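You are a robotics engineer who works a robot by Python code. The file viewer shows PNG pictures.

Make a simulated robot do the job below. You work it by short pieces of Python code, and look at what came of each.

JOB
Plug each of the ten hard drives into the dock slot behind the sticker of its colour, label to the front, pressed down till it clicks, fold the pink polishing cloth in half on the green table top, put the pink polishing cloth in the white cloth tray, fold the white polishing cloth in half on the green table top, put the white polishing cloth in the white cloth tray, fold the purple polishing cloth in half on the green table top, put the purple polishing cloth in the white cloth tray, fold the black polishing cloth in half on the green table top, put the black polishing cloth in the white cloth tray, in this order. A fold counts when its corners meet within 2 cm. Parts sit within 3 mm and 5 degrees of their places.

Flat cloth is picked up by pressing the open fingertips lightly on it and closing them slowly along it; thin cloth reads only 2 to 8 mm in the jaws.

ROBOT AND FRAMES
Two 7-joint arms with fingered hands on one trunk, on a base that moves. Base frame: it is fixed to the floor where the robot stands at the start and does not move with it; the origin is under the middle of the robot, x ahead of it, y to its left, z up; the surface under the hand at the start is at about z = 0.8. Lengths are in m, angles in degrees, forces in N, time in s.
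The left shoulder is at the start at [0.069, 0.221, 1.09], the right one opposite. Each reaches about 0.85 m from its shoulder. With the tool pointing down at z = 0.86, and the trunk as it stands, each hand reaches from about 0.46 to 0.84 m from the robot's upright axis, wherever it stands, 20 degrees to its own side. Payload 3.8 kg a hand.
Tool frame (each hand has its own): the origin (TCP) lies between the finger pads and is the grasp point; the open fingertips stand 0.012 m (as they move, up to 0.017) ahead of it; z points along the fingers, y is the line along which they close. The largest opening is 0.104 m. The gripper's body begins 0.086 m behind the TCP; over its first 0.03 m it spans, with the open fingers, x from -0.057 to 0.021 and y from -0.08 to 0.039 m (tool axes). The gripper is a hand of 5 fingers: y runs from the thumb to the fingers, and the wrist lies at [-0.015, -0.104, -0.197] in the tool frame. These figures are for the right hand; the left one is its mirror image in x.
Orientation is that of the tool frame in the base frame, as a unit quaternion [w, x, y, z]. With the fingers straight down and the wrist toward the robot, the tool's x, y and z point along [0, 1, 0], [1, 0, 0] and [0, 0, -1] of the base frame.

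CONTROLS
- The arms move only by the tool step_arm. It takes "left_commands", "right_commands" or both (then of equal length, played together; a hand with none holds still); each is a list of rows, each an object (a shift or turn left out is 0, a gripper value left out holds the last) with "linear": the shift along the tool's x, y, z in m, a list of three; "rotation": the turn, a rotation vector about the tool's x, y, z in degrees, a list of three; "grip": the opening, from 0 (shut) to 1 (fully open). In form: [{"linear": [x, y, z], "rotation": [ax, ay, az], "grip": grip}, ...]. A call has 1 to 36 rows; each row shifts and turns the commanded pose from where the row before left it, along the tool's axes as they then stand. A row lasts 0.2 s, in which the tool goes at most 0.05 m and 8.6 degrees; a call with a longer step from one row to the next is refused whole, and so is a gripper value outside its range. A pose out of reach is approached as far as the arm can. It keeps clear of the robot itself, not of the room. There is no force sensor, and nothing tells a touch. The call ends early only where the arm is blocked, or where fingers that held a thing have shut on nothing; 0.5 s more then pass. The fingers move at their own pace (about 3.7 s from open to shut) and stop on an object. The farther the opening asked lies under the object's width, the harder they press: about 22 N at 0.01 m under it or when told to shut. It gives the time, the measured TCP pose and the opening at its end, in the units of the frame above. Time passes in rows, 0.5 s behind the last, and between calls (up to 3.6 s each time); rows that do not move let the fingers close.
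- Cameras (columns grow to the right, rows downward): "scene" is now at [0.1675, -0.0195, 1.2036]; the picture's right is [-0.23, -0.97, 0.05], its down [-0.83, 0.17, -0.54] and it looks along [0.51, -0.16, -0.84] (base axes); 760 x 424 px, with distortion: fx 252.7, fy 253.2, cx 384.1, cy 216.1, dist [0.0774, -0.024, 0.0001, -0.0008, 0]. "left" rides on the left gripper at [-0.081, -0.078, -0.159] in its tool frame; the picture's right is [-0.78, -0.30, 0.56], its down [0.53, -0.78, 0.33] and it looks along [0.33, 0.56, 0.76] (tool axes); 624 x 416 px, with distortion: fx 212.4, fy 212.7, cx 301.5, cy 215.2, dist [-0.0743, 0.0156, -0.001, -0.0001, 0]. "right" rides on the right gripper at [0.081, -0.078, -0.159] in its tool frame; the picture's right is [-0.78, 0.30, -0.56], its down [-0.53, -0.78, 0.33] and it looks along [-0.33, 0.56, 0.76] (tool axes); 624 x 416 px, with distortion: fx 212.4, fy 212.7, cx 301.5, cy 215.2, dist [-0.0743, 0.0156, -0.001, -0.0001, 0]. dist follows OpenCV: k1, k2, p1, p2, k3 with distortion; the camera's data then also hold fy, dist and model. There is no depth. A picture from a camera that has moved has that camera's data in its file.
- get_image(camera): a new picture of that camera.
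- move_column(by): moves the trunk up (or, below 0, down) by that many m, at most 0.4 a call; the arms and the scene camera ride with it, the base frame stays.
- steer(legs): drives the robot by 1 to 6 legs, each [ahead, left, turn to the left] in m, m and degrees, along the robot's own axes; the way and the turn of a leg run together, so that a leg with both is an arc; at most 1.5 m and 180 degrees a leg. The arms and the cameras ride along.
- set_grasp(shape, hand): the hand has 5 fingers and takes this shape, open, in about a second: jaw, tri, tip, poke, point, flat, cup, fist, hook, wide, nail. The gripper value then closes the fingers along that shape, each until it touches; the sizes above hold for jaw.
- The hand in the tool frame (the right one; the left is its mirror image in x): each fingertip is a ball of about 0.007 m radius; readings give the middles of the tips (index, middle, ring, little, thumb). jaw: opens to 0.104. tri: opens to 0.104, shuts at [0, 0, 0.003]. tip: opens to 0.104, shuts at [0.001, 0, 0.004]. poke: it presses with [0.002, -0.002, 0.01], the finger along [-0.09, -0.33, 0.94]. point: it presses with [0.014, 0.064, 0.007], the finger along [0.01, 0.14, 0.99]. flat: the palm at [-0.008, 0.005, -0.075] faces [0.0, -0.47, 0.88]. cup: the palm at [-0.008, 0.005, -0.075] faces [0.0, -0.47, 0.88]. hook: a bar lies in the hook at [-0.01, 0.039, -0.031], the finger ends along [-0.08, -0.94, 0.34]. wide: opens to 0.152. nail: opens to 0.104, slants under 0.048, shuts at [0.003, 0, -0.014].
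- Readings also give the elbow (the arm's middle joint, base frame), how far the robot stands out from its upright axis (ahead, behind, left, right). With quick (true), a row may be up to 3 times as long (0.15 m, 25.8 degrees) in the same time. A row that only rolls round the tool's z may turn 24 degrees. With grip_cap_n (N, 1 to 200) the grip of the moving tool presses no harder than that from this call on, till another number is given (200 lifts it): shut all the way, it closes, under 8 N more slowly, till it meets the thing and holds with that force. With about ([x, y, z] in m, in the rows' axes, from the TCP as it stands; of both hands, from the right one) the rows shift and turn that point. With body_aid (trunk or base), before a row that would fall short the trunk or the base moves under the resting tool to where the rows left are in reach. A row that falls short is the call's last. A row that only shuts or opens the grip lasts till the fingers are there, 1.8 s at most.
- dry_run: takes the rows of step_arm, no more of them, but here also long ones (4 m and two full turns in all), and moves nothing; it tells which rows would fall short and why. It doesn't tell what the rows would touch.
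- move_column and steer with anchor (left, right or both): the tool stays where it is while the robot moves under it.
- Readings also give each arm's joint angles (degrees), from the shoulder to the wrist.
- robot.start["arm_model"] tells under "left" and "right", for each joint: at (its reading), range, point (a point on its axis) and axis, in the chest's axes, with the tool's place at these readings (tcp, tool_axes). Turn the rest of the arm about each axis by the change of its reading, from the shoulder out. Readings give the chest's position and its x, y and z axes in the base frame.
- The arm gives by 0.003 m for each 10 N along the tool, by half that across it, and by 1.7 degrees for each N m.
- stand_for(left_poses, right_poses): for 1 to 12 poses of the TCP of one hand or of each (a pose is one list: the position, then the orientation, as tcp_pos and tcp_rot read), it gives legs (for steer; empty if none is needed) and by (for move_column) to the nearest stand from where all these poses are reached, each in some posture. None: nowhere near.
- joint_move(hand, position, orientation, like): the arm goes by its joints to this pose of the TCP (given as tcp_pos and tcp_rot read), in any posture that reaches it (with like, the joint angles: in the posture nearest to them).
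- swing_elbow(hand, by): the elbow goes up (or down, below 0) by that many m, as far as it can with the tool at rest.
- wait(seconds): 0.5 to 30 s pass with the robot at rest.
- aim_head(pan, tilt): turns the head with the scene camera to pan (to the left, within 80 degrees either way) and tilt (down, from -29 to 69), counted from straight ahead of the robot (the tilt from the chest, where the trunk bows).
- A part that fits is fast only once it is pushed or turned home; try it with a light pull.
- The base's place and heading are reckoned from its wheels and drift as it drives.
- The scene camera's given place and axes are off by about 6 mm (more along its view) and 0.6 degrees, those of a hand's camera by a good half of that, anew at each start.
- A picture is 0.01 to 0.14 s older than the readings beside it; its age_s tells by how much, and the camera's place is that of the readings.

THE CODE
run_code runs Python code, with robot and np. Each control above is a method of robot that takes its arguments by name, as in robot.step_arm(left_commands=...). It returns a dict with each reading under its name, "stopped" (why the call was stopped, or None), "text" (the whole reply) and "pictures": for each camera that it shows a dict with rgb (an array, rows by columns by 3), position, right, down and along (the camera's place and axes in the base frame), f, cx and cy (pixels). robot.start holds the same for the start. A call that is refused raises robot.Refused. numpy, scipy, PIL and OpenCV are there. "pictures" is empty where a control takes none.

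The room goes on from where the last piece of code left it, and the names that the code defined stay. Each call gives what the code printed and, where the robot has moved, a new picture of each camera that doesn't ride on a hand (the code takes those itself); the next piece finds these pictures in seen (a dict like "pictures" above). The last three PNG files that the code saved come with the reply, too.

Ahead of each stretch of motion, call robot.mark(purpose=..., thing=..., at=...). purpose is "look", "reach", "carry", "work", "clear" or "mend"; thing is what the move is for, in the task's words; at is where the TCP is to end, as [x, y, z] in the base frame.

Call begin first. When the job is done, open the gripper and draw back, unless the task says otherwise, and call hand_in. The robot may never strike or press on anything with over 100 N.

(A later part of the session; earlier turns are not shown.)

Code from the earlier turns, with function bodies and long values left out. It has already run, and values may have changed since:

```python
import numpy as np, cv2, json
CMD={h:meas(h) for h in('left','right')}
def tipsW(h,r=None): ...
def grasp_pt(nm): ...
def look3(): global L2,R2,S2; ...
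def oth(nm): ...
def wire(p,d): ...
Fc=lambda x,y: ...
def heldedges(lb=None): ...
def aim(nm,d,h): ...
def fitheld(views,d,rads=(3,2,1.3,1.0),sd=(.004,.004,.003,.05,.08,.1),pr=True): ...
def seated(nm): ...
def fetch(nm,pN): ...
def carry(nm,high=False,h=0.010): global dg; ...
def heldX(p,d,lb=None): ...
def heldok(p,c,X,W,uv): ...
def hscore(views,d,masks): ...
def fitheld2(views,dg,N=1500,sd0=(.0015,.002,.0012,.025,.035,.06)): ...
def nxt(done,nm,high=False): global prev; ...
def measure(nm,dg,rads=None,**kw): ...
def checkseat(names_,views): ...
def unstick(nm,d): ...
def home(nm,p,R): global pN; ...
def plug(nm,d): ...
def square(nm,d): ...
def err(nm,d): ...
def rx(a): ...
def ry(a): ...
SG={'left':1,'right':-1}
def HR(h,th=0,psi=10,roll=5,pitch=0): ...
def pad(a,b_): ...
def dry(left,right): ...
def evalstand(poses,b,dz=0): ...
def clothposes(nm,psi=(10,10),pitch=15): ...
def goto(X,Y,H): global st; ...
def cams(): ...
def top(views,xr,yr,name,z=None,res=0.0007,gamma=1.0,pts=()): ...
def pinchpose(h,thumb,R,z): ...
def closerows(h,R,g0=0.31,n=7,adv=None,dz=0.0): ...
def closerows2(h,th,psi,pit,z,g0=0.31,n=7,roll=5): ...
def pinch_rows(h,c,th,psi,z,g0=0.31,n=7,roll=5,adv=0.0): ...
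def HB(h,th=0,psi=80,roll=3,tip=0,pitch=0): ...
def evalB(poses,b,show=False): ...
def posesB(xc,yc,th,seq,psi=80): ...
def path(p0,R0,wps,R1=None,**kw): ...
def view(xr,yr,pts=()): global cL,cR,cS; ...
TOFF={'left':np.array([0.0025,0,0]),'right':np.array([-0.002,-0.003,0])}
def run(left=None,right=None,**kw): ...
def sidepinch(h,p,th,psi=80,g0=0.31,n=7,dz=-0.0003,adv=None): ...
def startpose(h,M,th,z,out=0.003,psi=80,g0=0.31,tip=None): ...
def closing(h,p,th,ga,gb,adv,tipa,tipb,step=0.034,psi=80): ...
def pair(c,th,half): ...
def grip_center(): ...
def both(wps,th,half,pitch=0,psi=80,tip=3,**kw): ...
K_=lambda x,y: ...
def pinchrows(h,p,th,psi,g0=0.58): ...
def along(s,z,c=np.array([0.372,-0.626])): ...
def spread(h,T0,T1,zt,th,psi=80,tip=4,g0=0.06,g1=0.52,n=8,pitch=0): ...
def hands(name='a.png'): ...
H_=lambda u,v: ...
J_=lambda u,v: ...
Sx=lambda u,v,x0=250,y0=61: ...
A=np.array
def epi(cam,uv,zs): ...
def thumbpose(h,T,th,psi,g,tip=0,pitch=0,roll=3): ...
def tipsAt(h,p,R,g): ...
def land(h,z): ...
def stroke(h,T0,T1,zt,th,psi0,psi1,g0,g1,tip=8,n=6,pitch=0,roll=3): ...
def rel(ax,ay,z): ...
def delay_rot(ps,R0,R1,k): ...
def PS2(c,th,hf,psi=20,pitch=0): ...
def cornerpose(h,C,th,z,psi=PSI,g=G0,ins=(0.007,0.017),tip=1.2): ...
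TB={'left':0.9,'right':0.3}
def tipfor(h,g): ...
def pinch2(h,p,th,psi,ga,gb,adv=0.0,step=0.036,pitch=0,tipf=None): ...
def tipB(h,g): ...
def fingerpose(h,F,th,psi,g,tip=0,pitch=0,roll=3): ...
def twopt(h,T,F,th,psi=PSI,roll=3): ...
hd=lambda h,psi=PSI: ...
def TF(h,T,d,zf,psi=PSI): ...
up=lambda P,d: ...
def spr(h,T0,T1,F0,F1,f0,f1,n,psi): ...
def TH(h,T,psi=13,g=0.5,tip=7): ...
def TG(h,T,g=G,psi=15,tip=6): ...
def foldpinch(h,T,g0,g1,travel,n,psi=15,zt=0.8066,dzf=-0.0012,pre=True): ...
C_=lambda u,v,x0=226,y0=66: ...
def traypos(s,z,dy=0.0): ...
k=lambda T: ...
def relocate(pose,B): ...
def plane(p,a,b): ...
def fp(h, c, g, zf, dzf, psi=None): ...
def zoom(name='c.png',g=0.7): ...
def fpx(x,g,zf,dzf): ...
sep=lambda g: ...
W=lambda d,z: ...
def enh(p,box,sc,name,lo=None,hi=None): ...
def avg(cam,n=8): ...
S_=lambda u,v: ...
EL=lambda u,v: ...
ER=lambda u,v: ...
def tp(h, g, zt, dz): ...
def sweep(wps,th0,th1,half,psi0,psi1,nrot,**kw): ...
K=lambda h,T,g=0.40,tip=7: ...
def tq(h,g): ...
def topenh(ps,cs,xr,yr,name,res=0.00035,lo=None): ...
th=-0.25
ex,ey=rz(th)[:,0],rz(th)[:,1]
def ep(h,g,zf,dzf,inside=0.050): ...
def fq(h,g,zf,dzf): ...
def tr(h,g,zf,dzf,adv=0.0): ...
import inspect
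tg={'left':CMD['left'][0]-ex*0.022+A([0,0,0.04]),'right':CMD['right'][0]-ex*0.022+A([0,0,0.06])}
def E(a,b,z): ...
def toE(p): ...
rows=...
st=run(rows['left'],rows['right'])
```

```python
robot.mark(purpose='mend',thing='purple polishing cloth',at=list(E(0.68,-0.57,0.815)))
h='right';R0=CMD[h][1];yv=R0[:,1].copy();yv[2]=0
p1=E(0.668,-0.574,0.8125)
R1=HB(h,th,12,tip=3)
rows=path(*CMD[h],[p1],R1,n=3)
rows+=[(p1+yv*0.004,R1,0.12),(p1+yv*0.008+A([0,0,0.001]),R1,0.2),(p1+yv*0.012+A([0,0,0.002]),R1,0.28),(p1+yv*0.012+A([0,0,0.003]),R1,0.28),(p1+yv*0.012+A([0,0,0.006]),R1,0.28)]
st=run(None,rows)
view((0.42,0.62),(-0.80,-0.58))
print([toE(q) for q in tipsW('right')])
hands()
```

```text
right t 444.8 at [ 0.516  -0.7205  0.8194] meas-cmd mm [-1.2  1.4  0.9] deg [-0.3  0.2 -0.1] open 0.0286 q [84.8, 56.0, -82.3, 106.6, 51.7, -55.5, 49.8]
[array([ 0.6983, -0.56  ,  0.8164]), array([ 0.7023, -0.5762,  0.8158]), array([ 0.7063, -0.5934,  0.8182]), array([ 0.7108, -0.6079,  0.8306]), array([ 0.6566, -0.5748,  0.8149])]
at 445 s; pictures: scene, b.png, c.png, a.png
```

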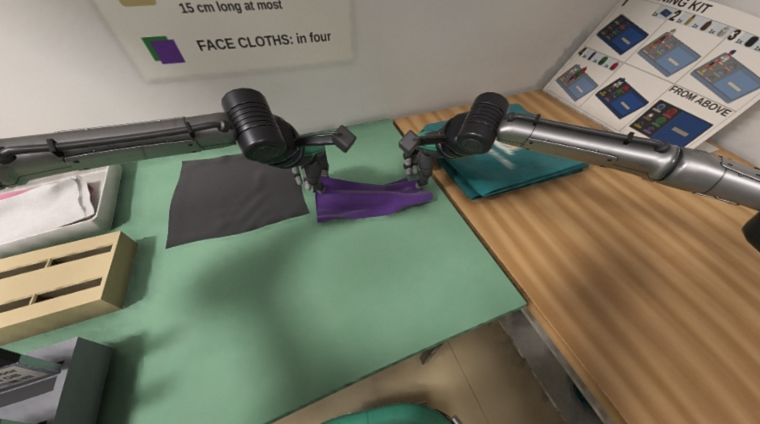

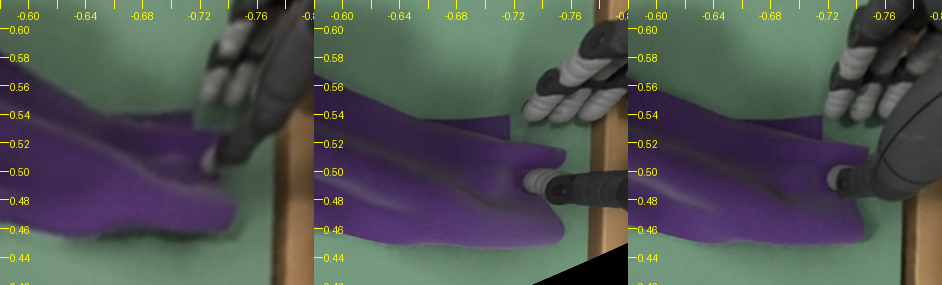

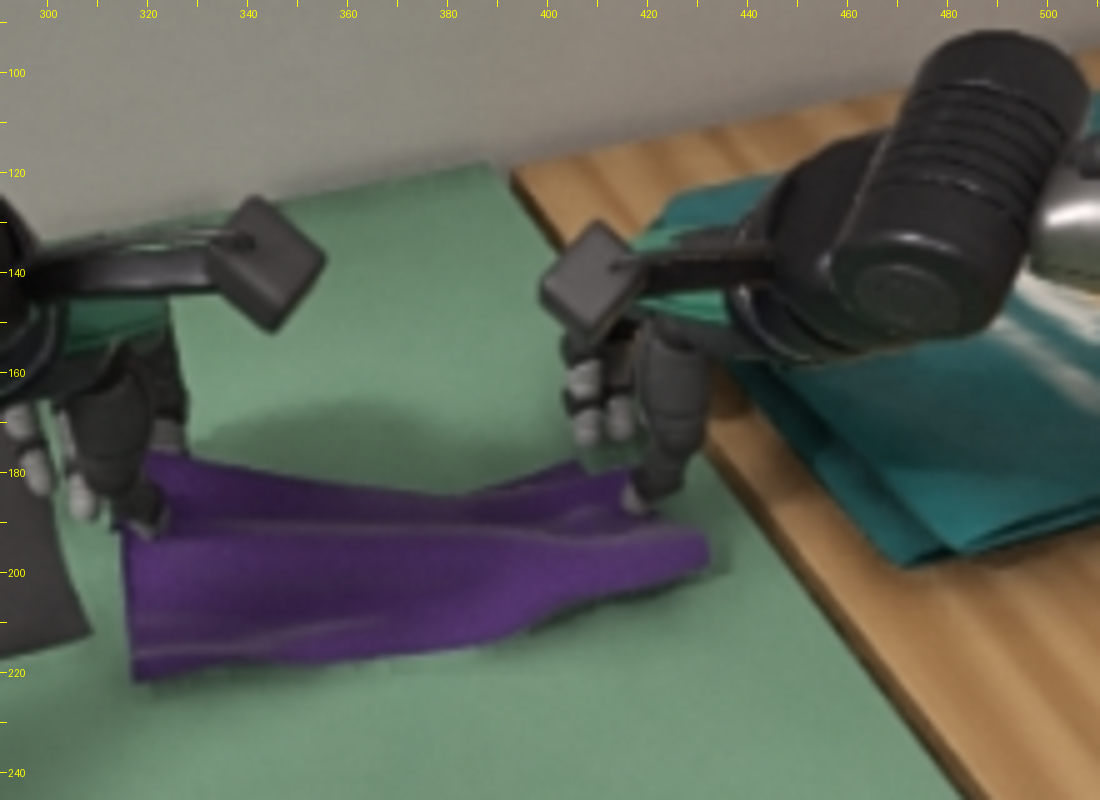

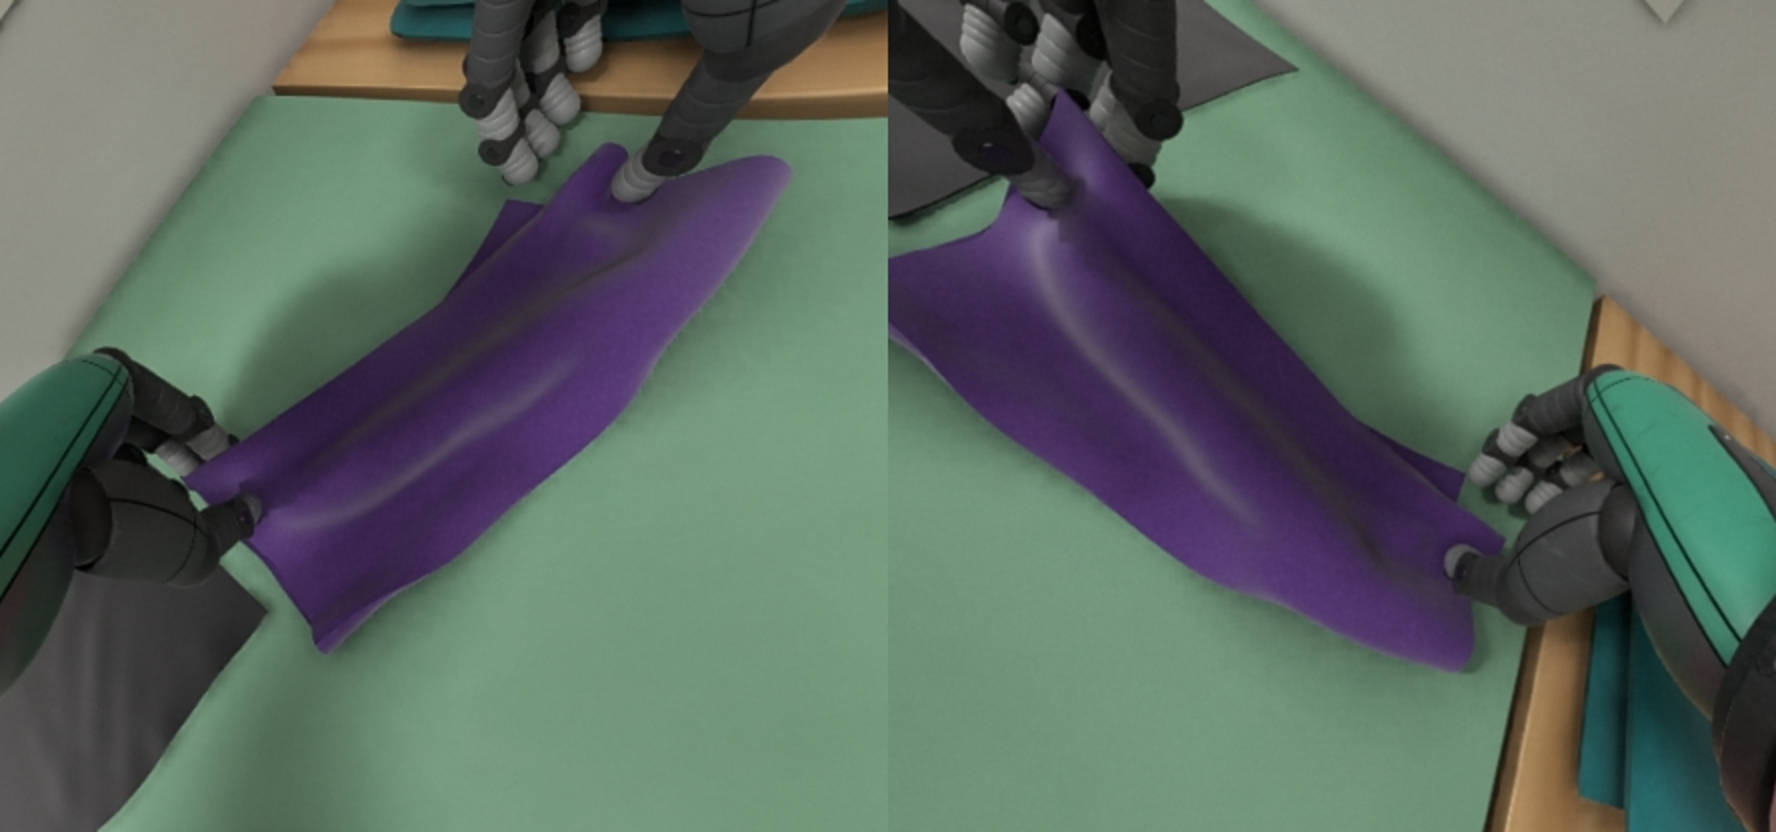

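```python
h='right'
def fpi(h,I,g,zf,dzf,psi=None):
    # index tip centre over I
    p,R,g_=fp(h,(0,0),g,zf,dzf,psi);off=R@A([-SG[h]*0.006,g*0.052+0.0075,0.004])
    return (A([I[0]-off[0],I[1]-off[1],p[2]]),R,g)
print(np.round(tipsW('right'),4))
a=fpi(h,(0.533,-0.693),0.28,0.813,-0.005);b=fpi(h,(0.532,-0.693),0.28,0.8027,-0.005);c=fpi(h,(0.531,-0.720),0.28,0.8027,-0.005)
print(a[0],np.linalg.norm(a[0]-CMD['left'][0]))
robot.mark(purpose='mend',thing='purple polishing cloth',at=list(c[0]))
rows=path(*CMD[h],[a[0]+A([0,-0.012,0.006]),a[0]],a[1],n=3)+[(0.5*(a[0]+b[0]),b[1]),(b[0],b[1]),(b[0],b[1])]
st=run(None,rows)
print(np.round(tipsW('right'),4))
view((0.42,0.62),(-0.80,-0.58));hands()
```

```text
[[ 0.538  -0.7153  0.8164]
 [ 0.5379 -0.732   0.8158]
 [ 0.5376 -0.7497  0.8182]
 [ 0.5383 -0.7649  0.8306]
 [ 0.494  -0.7194  0.8149]]
[ 0.51110392 -0.69831762  0.81900452] 0.1819565295843954
right t 446.7 at [ 0.5096 -0.696   0.8112] meas-cmd mm [-0.5  2.3  2.5] deg [-0.2 -0.2 -0.1] open 0.0289 q [87.8, 50.7, -84.4, 103.3, 58.2, -61.8, 48.9]
[[ 0.531  -0.6908  0.8054]
 [ 0.5309 -0.7075  0.8046]
 [ 0.5308 -0.7252  0.8069]
 [ 0.5331 -0.7405  0.8191]
 [ 0.4872 -0.6949  0.8097]]
at 447 s; pictures: scene, b.png, c.png, a.png
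```

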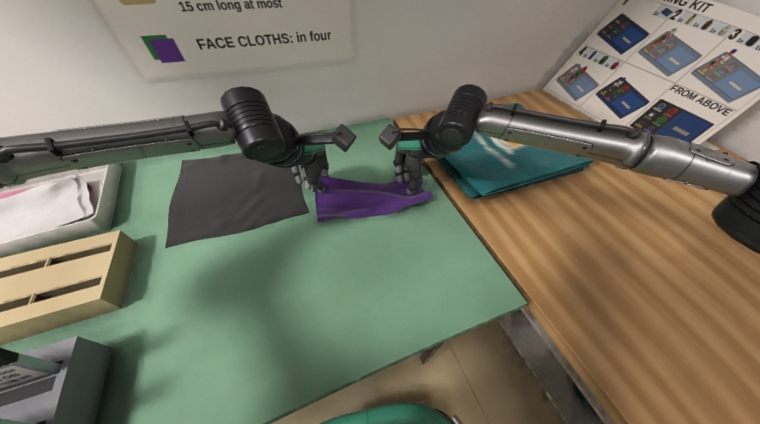

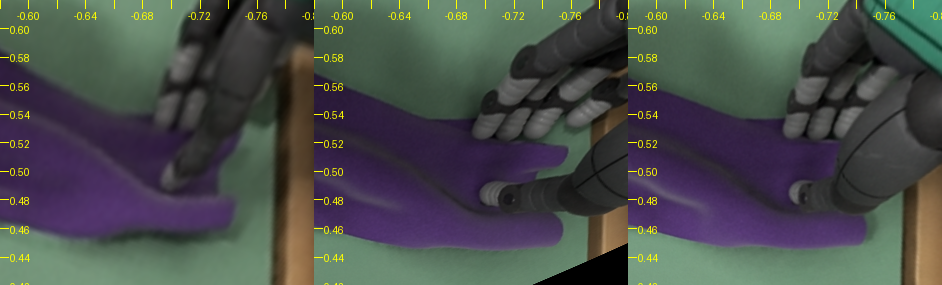

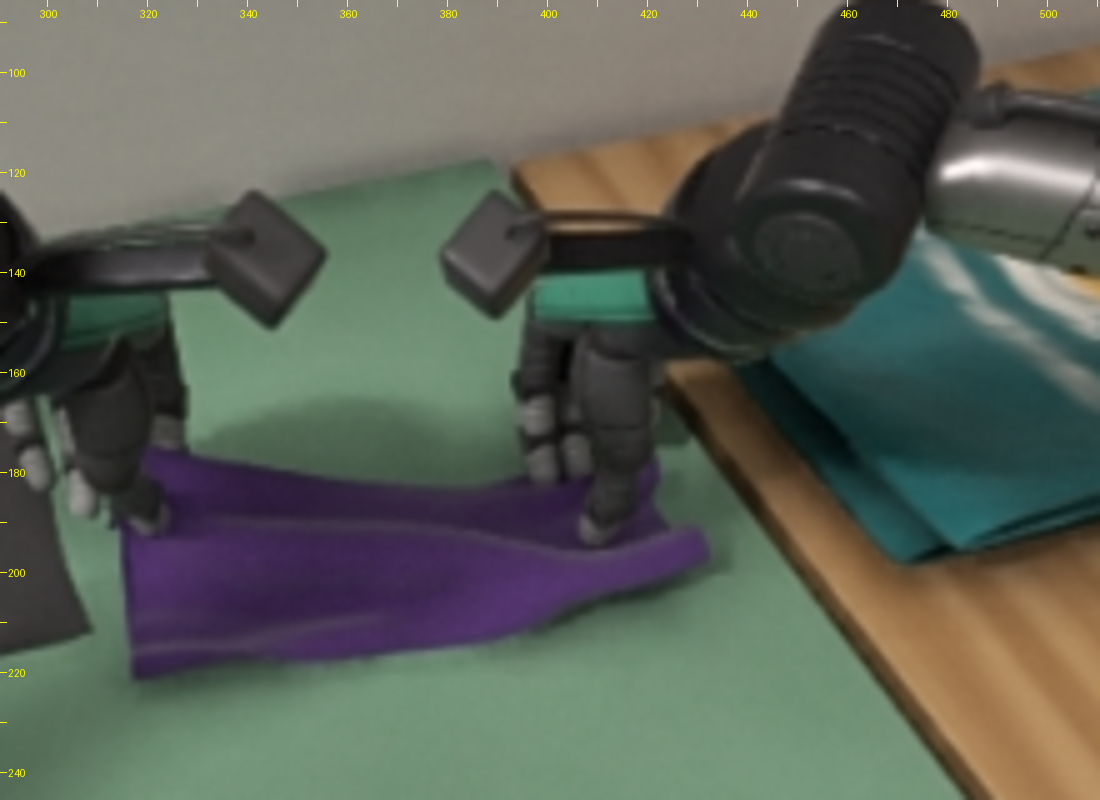

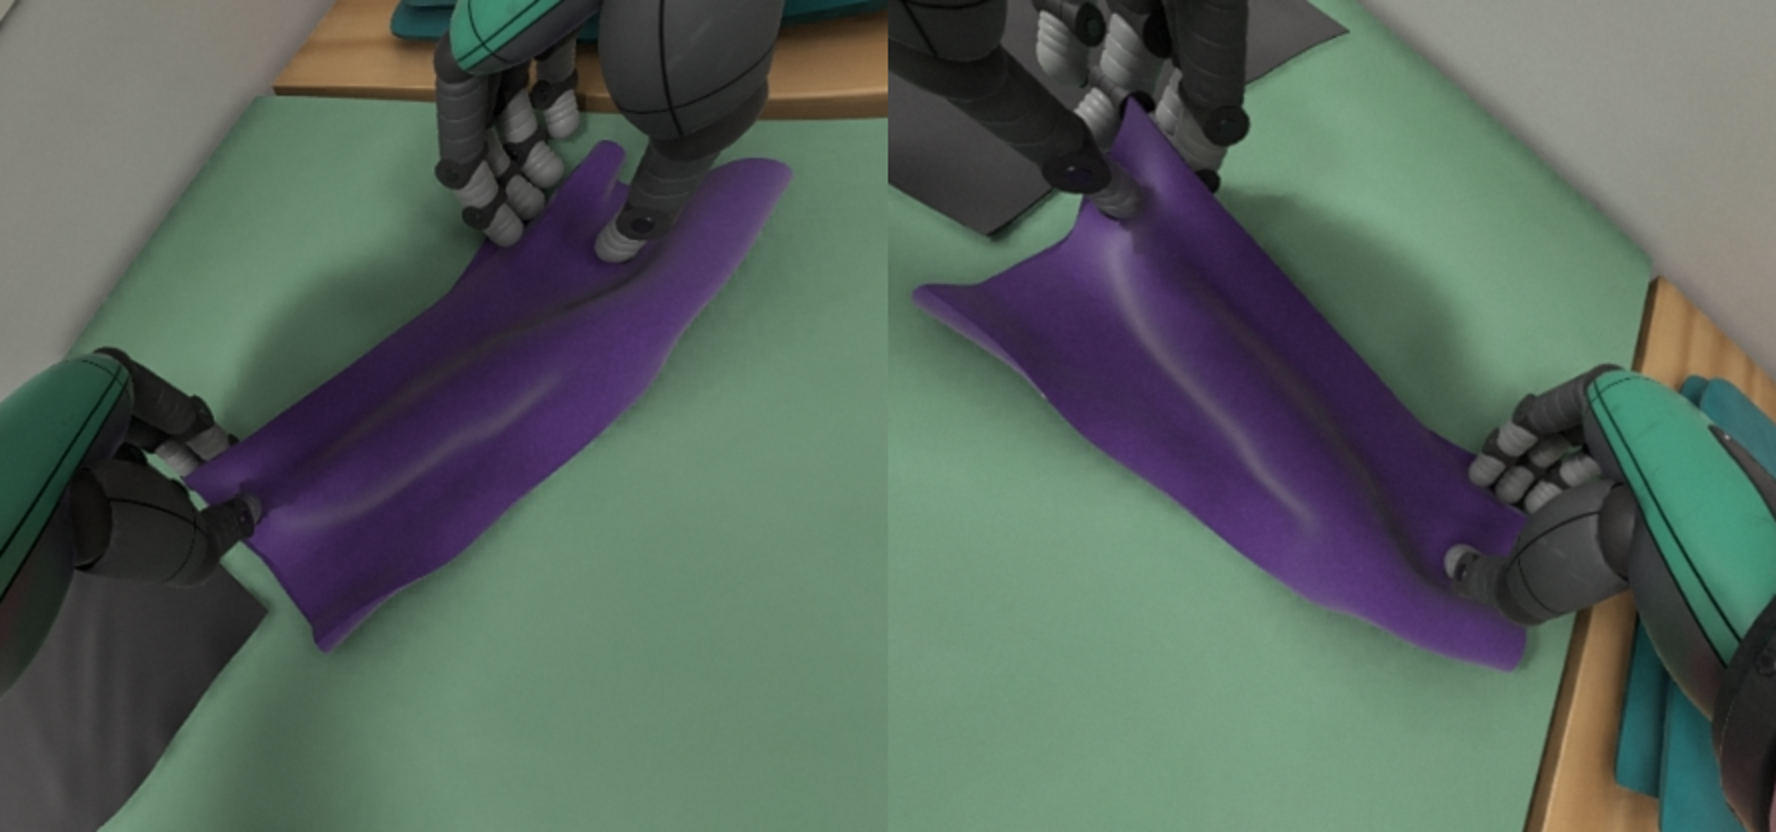

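```python
Lm=avg('left',8);Rm=avg('right',8)
enh(Lm,(390,50,530,170),9,'a.png');enh(Rm,(240,190,360,340),7,'b.png')
```

```text
at 447 s; pictures: a.png, b.png
```

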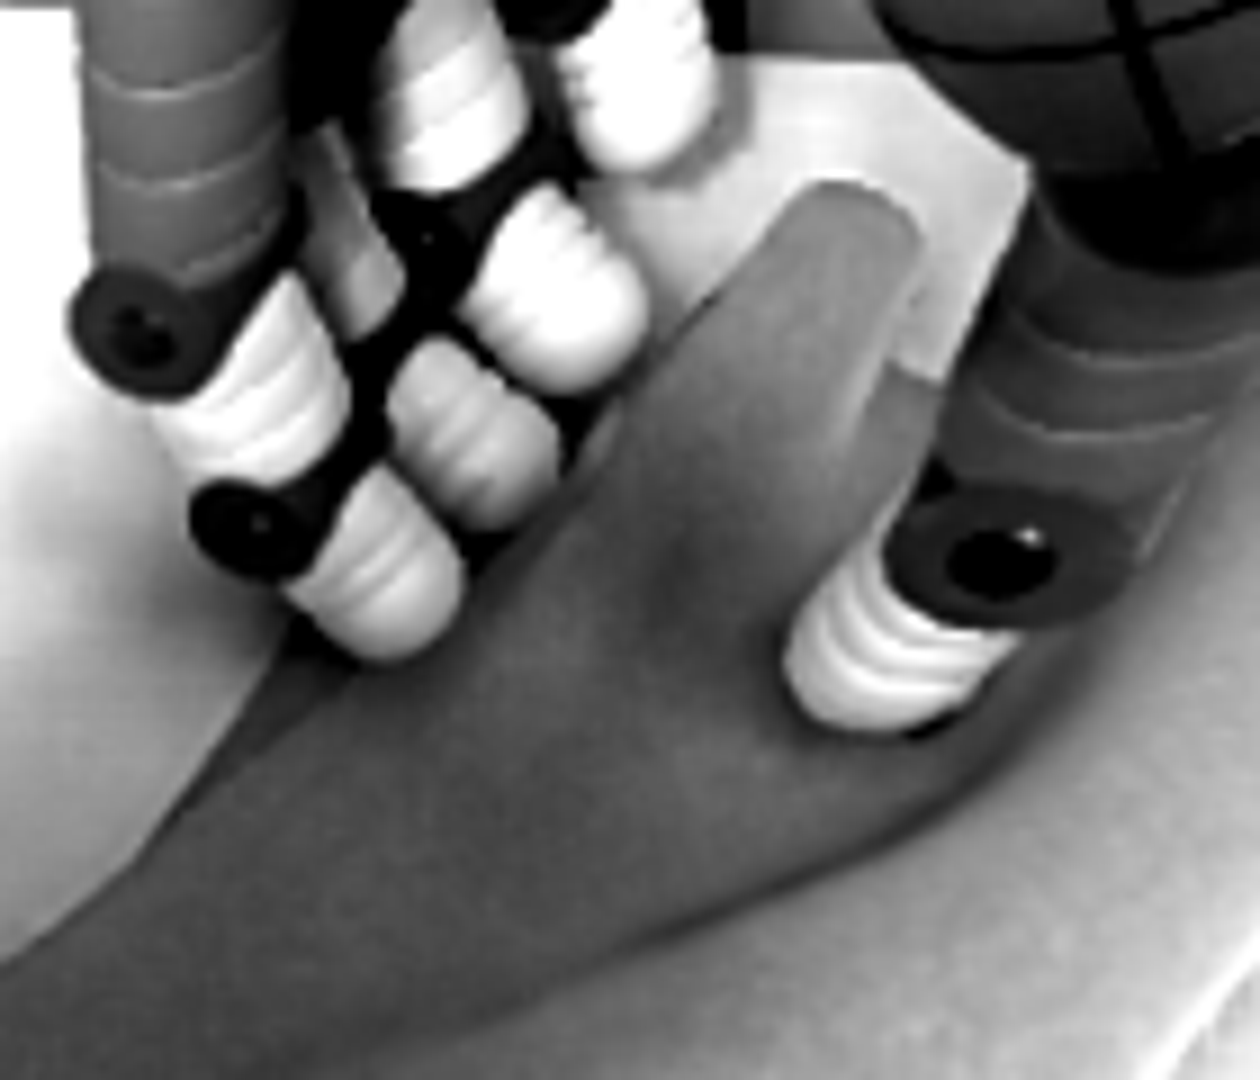

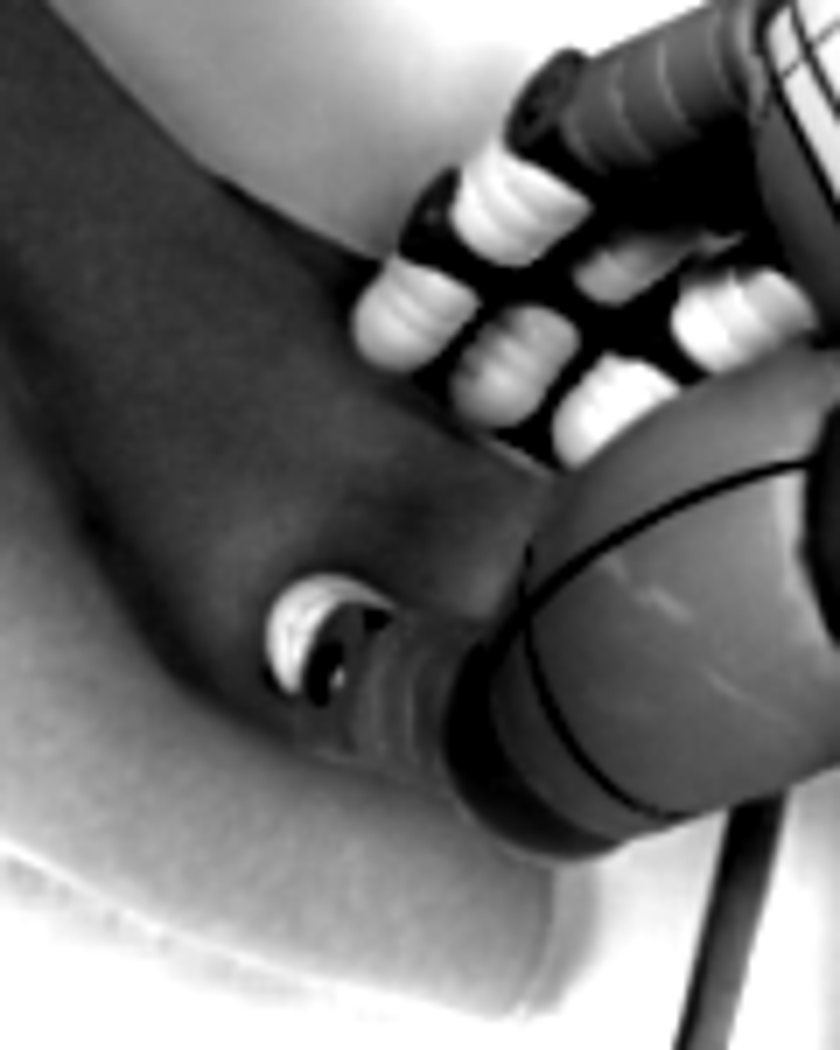

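```python
c=fpi(h,(0.532,-0.720),0.28,0.8025,-0.005)
rows=path(*CMD[h],[c[0]],c[1],n=4)
st=run(None,rows)
print(np.round(tipsW('right'),4))
view((0.42,0.62),(-0.80,-0.58));hands('c.png')
Lm=avg('left',8);enh(Lm,(390,50,530,170),9,'a.png')
```

```text
right t 447.8 at [ 0.5088 -0.7215  0.8111] meas-cmd mm [-1.3  3.8  2.6] deg [-0.  -0.   0.2] open 0.0283 q [87.3, 53.4, -83.5, 101.9, 60.9, -60.0, 44.2]
[[ 0.5302 -0.7162  0.8053]
 [ 0.529  -0.7329  0.8054]
 [ 0.5301 -0.7505  0.8067]
 [ 0.5326 -0.7659  0.8188]
 [ 0.4864 -0.7205  0.8096]]
at 448 s; pictures: scene, b.png, c.png, a.png
```

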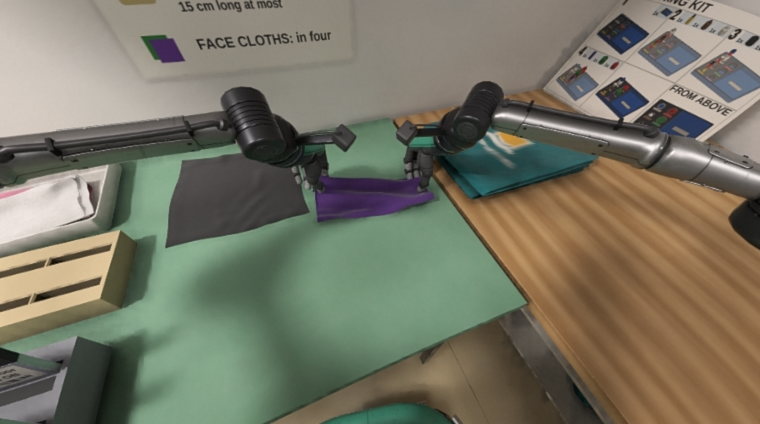

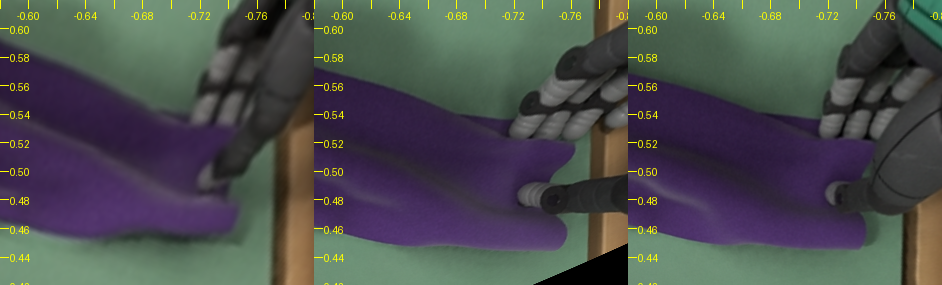

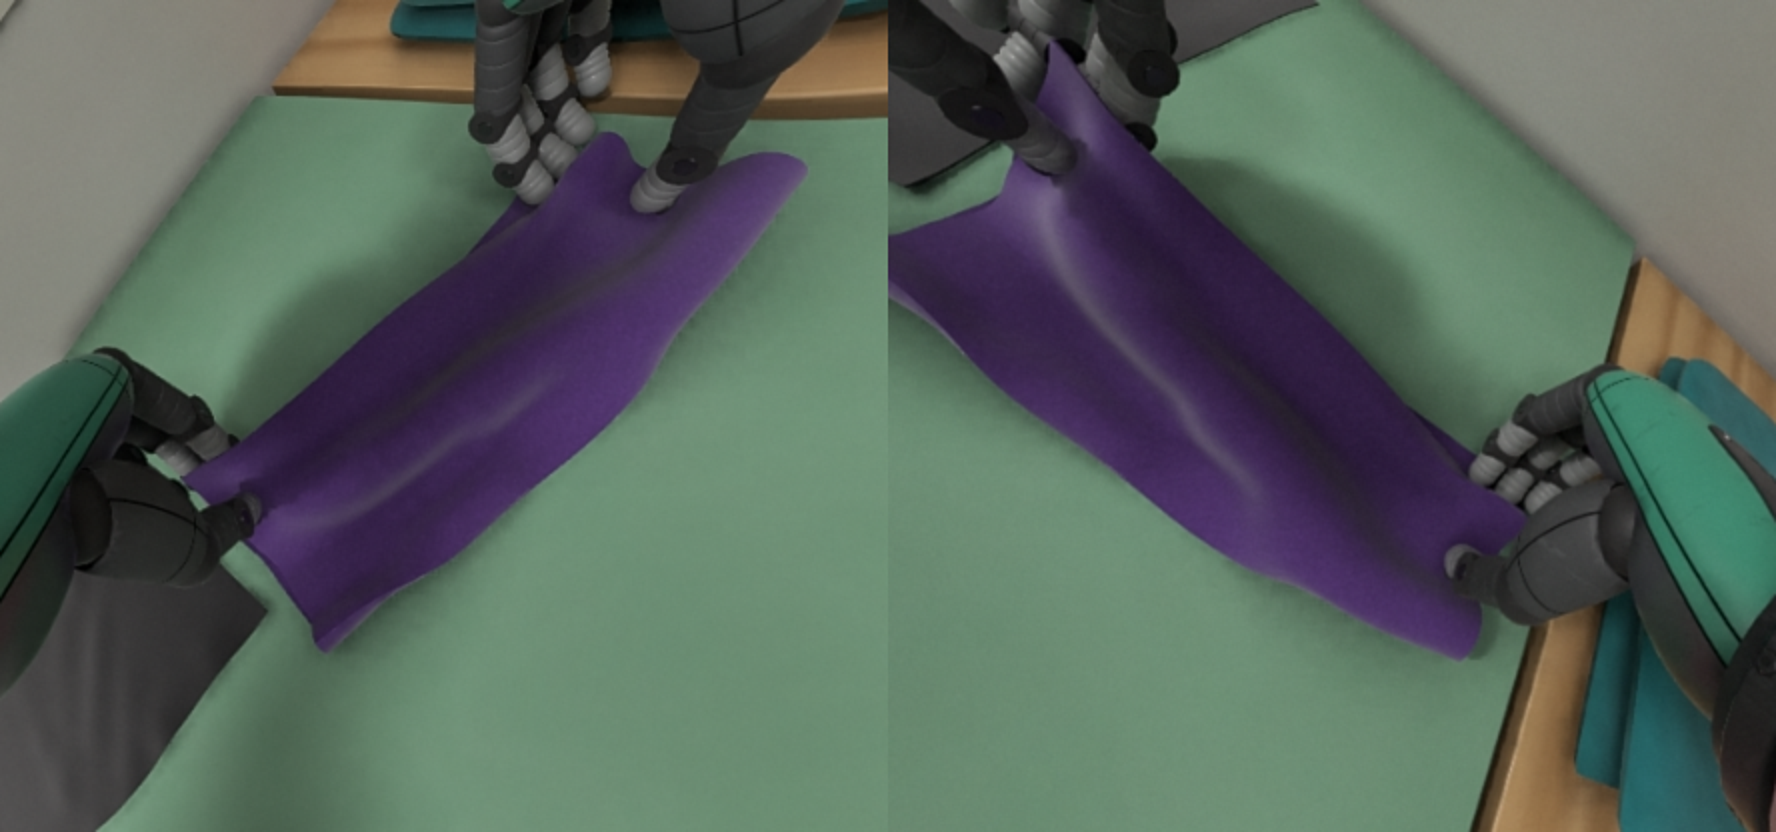

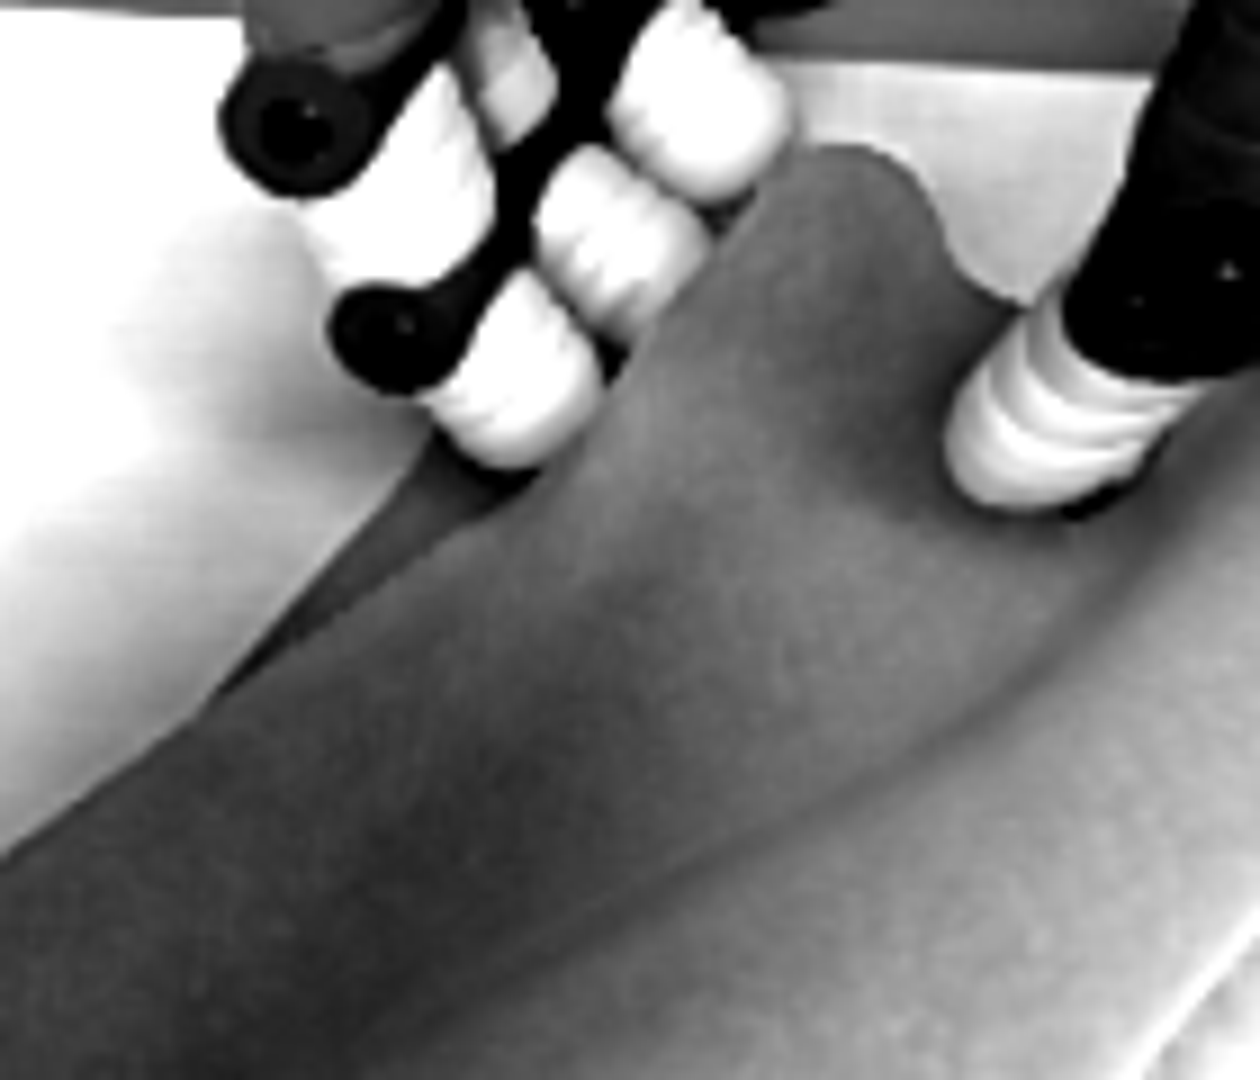

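```python
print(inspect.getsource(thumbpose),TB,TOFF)
def gen(h,anchor,P,g,zt,zf,psi=12):
    # anchor 'thumb' or 'index' tip centre over P; thumb centre at zt, finger centres at zf
    tip=np.degrees((zf-zt+0.001)/sep(g))+0.7*TB[h];R=HB(h,th,psi,tip=tip)
    oT=R@A([0,-(g*0.052+0.008),0.003]);oI=R@A([-SG[h]*0.006,g*0.052+0.0075,0.004]);oF=R@A([SG[h]*0.0025,g*0.052+0.0075,0.004])
    o=oT if anchor=='thumb' else oI
    return (A([P[0]-o[0],P[1]-o[1],0.5*(zt-oT[2]+zf-oF[2])]),R,g)
a=gen(h,'index',(0.532,-0.7195),0.33,0.8075,0.8026)
b=gen(h,'index',(0.532,-0.7195),0.33,0.8048,0.8026)
T=(b[0]+b[1]@A([0,-(0.33*0.052+0.008),0.003]))[:2];print(T,CMD[h][0],a[0],b[0])
robot.mark(purpose='reach',thing='purple polishing cloth',at=[0.493,-0.724,0.809])
rows=[a,a[:2],b[:2],b[:2]]+[gen(h,'thumb',T,g,0.805,0.8027) for g in (0.295,0.26,0.225,0.19,0.155)]
st=run(None,rows)
print(np.round(tipsW('right'),4),st['right_fingertips'])
view((0.42,0.62),(-0.80,-0.58));hands('c.png')
Lm=avg('left',8);enh(Lm,(410,40,550,160),9,'a.png')
```

```text
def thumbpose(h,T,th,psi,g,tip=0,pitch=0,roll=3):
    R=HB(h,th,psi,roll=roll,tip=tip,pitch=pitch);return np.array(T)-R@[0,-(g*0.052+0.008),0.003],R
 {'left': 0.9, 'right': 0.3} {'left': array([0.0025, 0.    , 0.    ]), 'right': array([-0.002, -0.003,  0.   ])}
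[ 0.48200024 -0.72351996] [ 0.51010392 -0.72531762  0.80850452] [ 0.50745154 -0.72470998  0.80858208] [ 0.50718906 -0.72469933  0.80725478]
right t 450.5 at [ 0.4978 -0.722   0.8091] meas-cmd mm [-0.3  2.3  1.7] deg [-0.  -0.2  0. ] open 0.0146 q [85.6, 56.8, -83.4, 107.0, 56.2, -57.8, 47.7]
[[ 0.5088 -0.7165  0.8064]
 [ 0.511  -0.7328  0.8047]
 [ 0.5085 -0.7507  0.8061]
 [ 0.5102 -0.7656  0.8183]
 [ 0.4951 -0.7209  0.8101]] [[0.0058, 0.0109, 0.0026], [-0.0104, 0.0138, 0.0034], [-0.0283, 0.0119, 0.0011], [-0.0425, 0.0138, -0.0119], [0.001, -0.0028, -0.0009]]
at 451 s; pictures: scene, b.png, c.png, a.png
```

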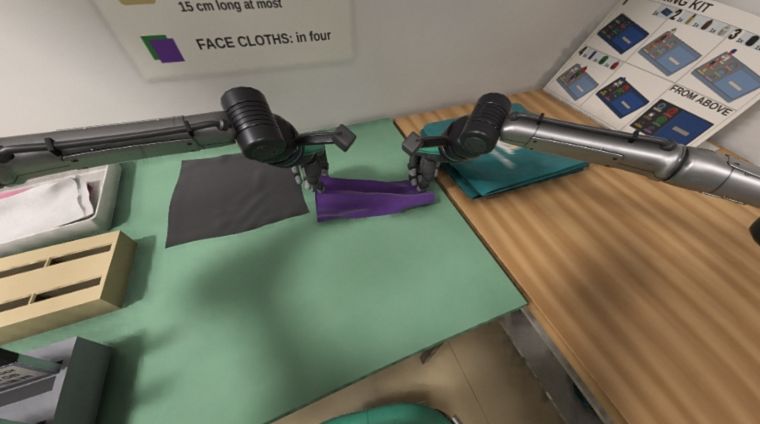

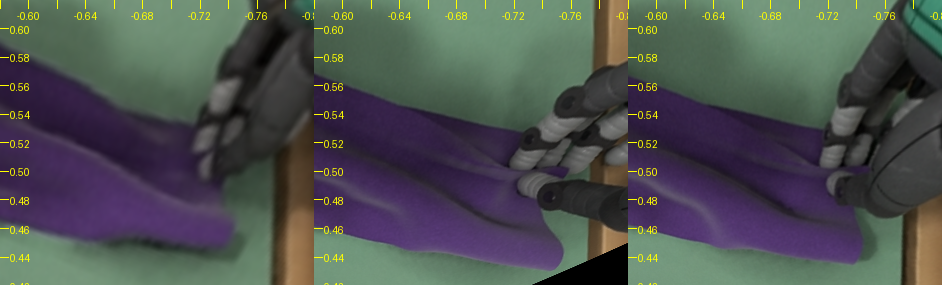

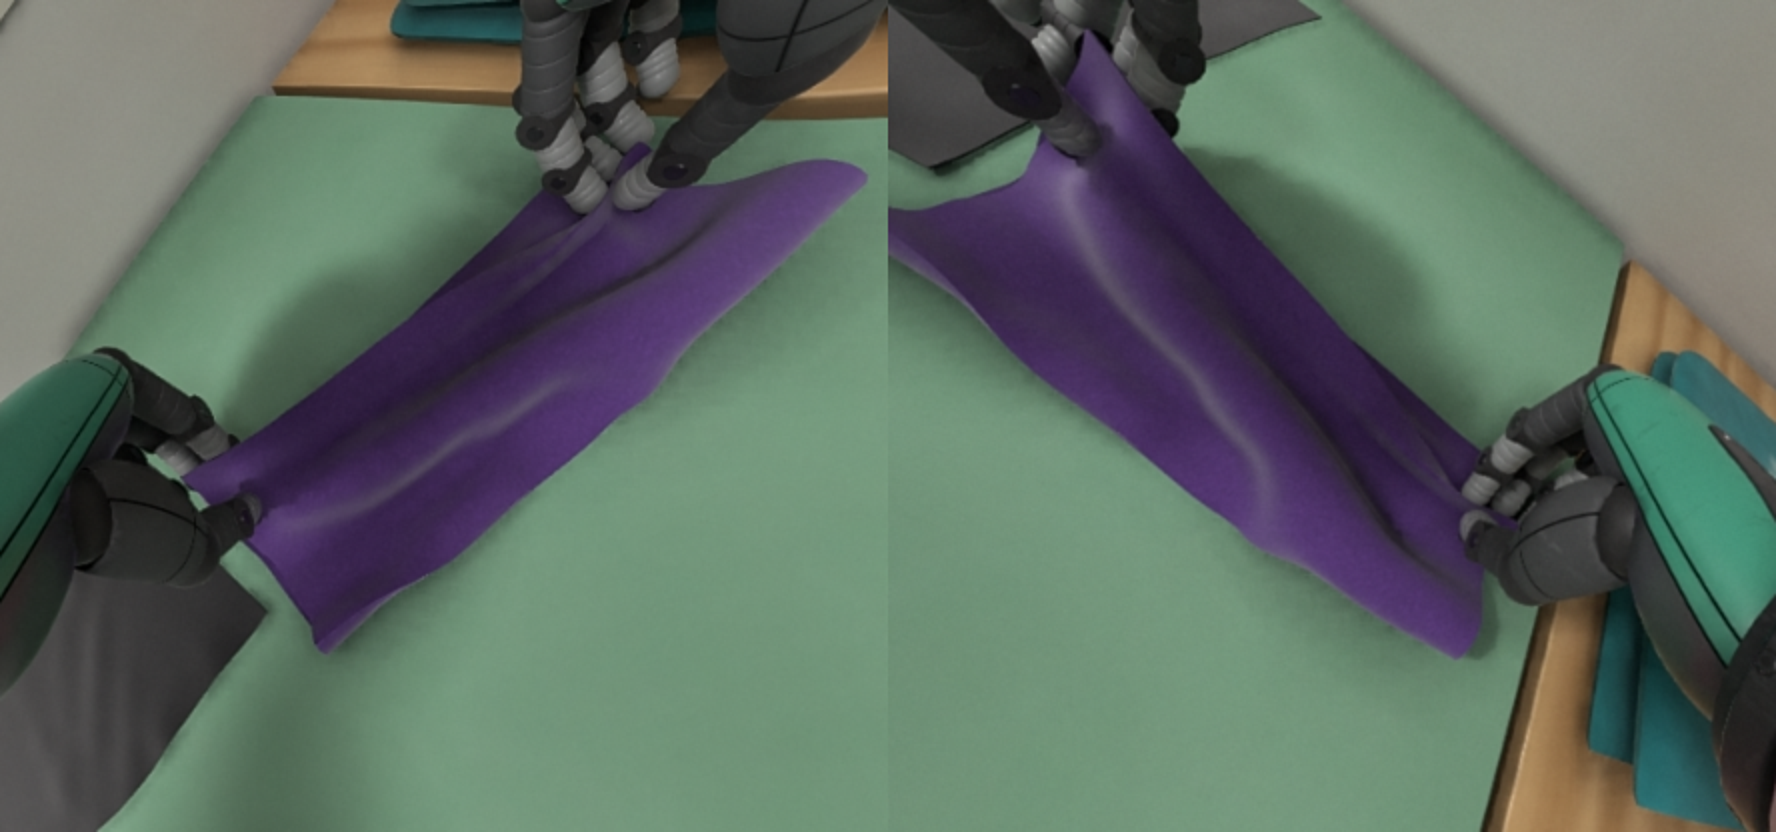

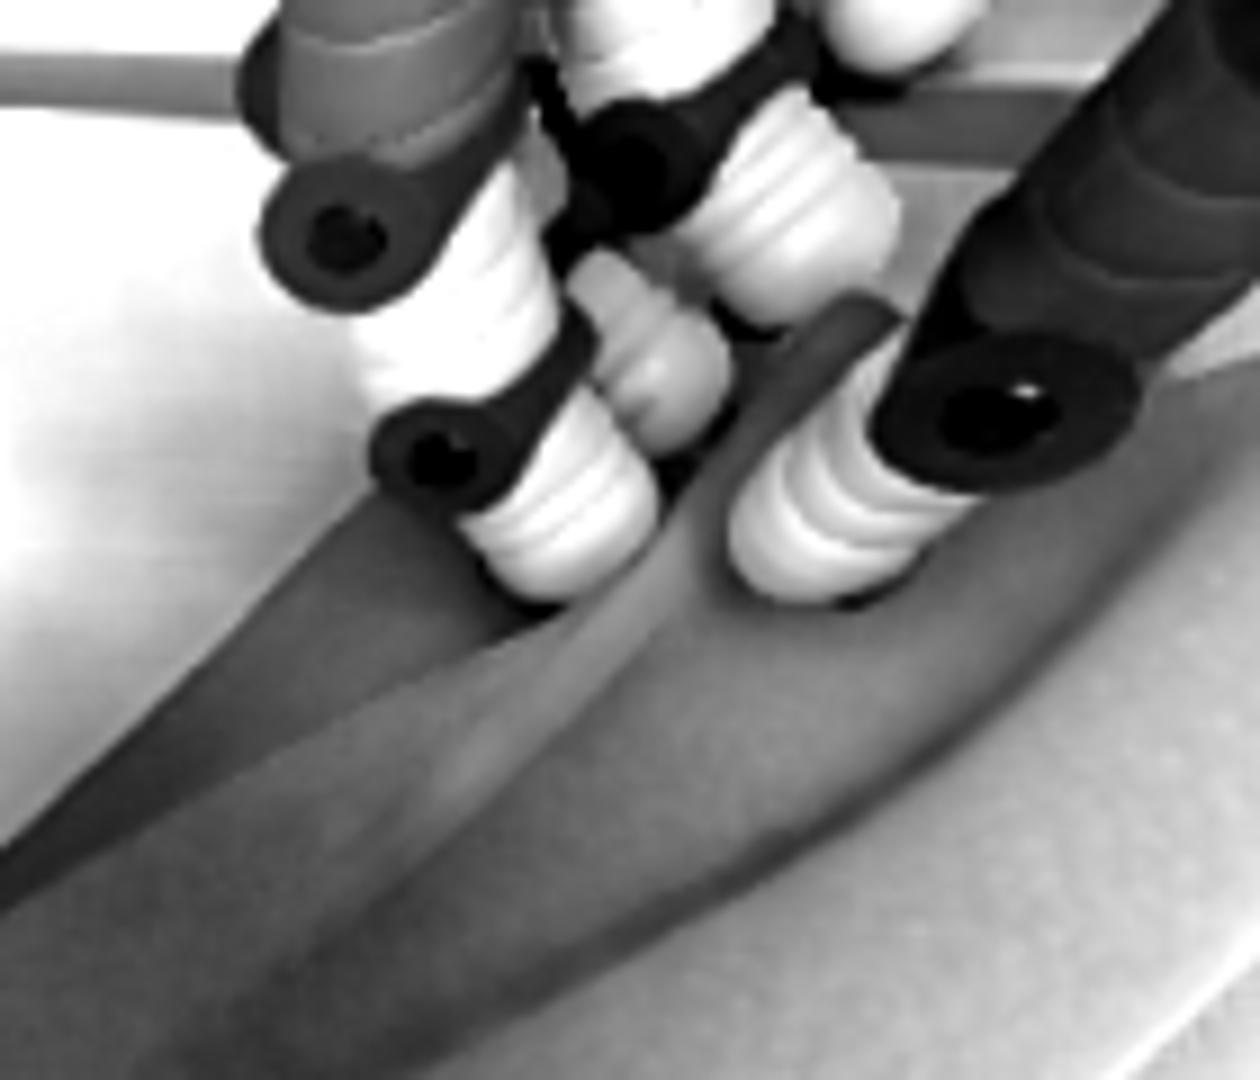

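```python
def gen(h,anchor,P,g,zt,zf,psi=12,roll=3):
    tip=np.degrees((zf-zt+0.001)/sep(g))+0.7*TB[h];R=HB(h,th,psi,tip=tip,roll=roll)
    oT=R@A([0,-(g*0.052+0.008),0.003]);oI=R@A([-SG[h]*0.006,g*0.052+0.0075,0.004]);oF=R@A([SG[h]*0.0025,g*0.052+0.0075,0.004])
    o=oT if anchor=='thumb' else oI
    return (A([P[0]-o[0],P[1]-o[1],0.5*(zt-oT[2]+zf-oF[2])]),R,g)
robot.mark(purpose='mend',thing='purple polishing cloth',at=[0.498,-0.722,0.813])
rows=[gen(h,'index',(0.514,-0.718),0.22,0.8105,0.8075,roll=4),gen(h,'index',(0.519,-0.717),0.28,0.811,0.8085,roll=5),gen(h,'index',(0.523,-0.716),0.32,0.811,0.8085,roll=5)]
rows+=[rows[-1][:2]]
st=run(None,rows)
print(np.round(tipsW('right'),4),st['right_fingertips'])
view((0.42,0.62),(-0.80,-0.58));hands('c.png')
Lm=avg('left',8);enh(Lm,(410,40,550,160),9,'a.png')
```

```text
right t 452.3 at [ 0.4979 -0.7189  0.814 ] meas-cmd mm [-0.8  2.4  0.7] deg [-0.2  0.3  0.1] open 0.033 q [85.5, 57.3, -82.6, 107.1, 58.0, -57.1, 47.4]
[[ 0.5211 -0.7135  0.8098]
 [ 0.521  -0.7297  0.8088]
 [ 0.5202 -0.7483  0.8105]
 [ 0.522  -0.7622  0.8218]
 [ 0.4736 -0.7174  0.8119]] [[0.006, 0.0231, 0.004], [-0.0102, 0.0237, 0.0036], [-0.0286, 0.0235, 0.0004], [-0.0415, 0.0255, -0.0121], [0.0003, -0.0243, 0.0029]]
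at 452 s; pictures: scene, b.png, c.png, a.png
```

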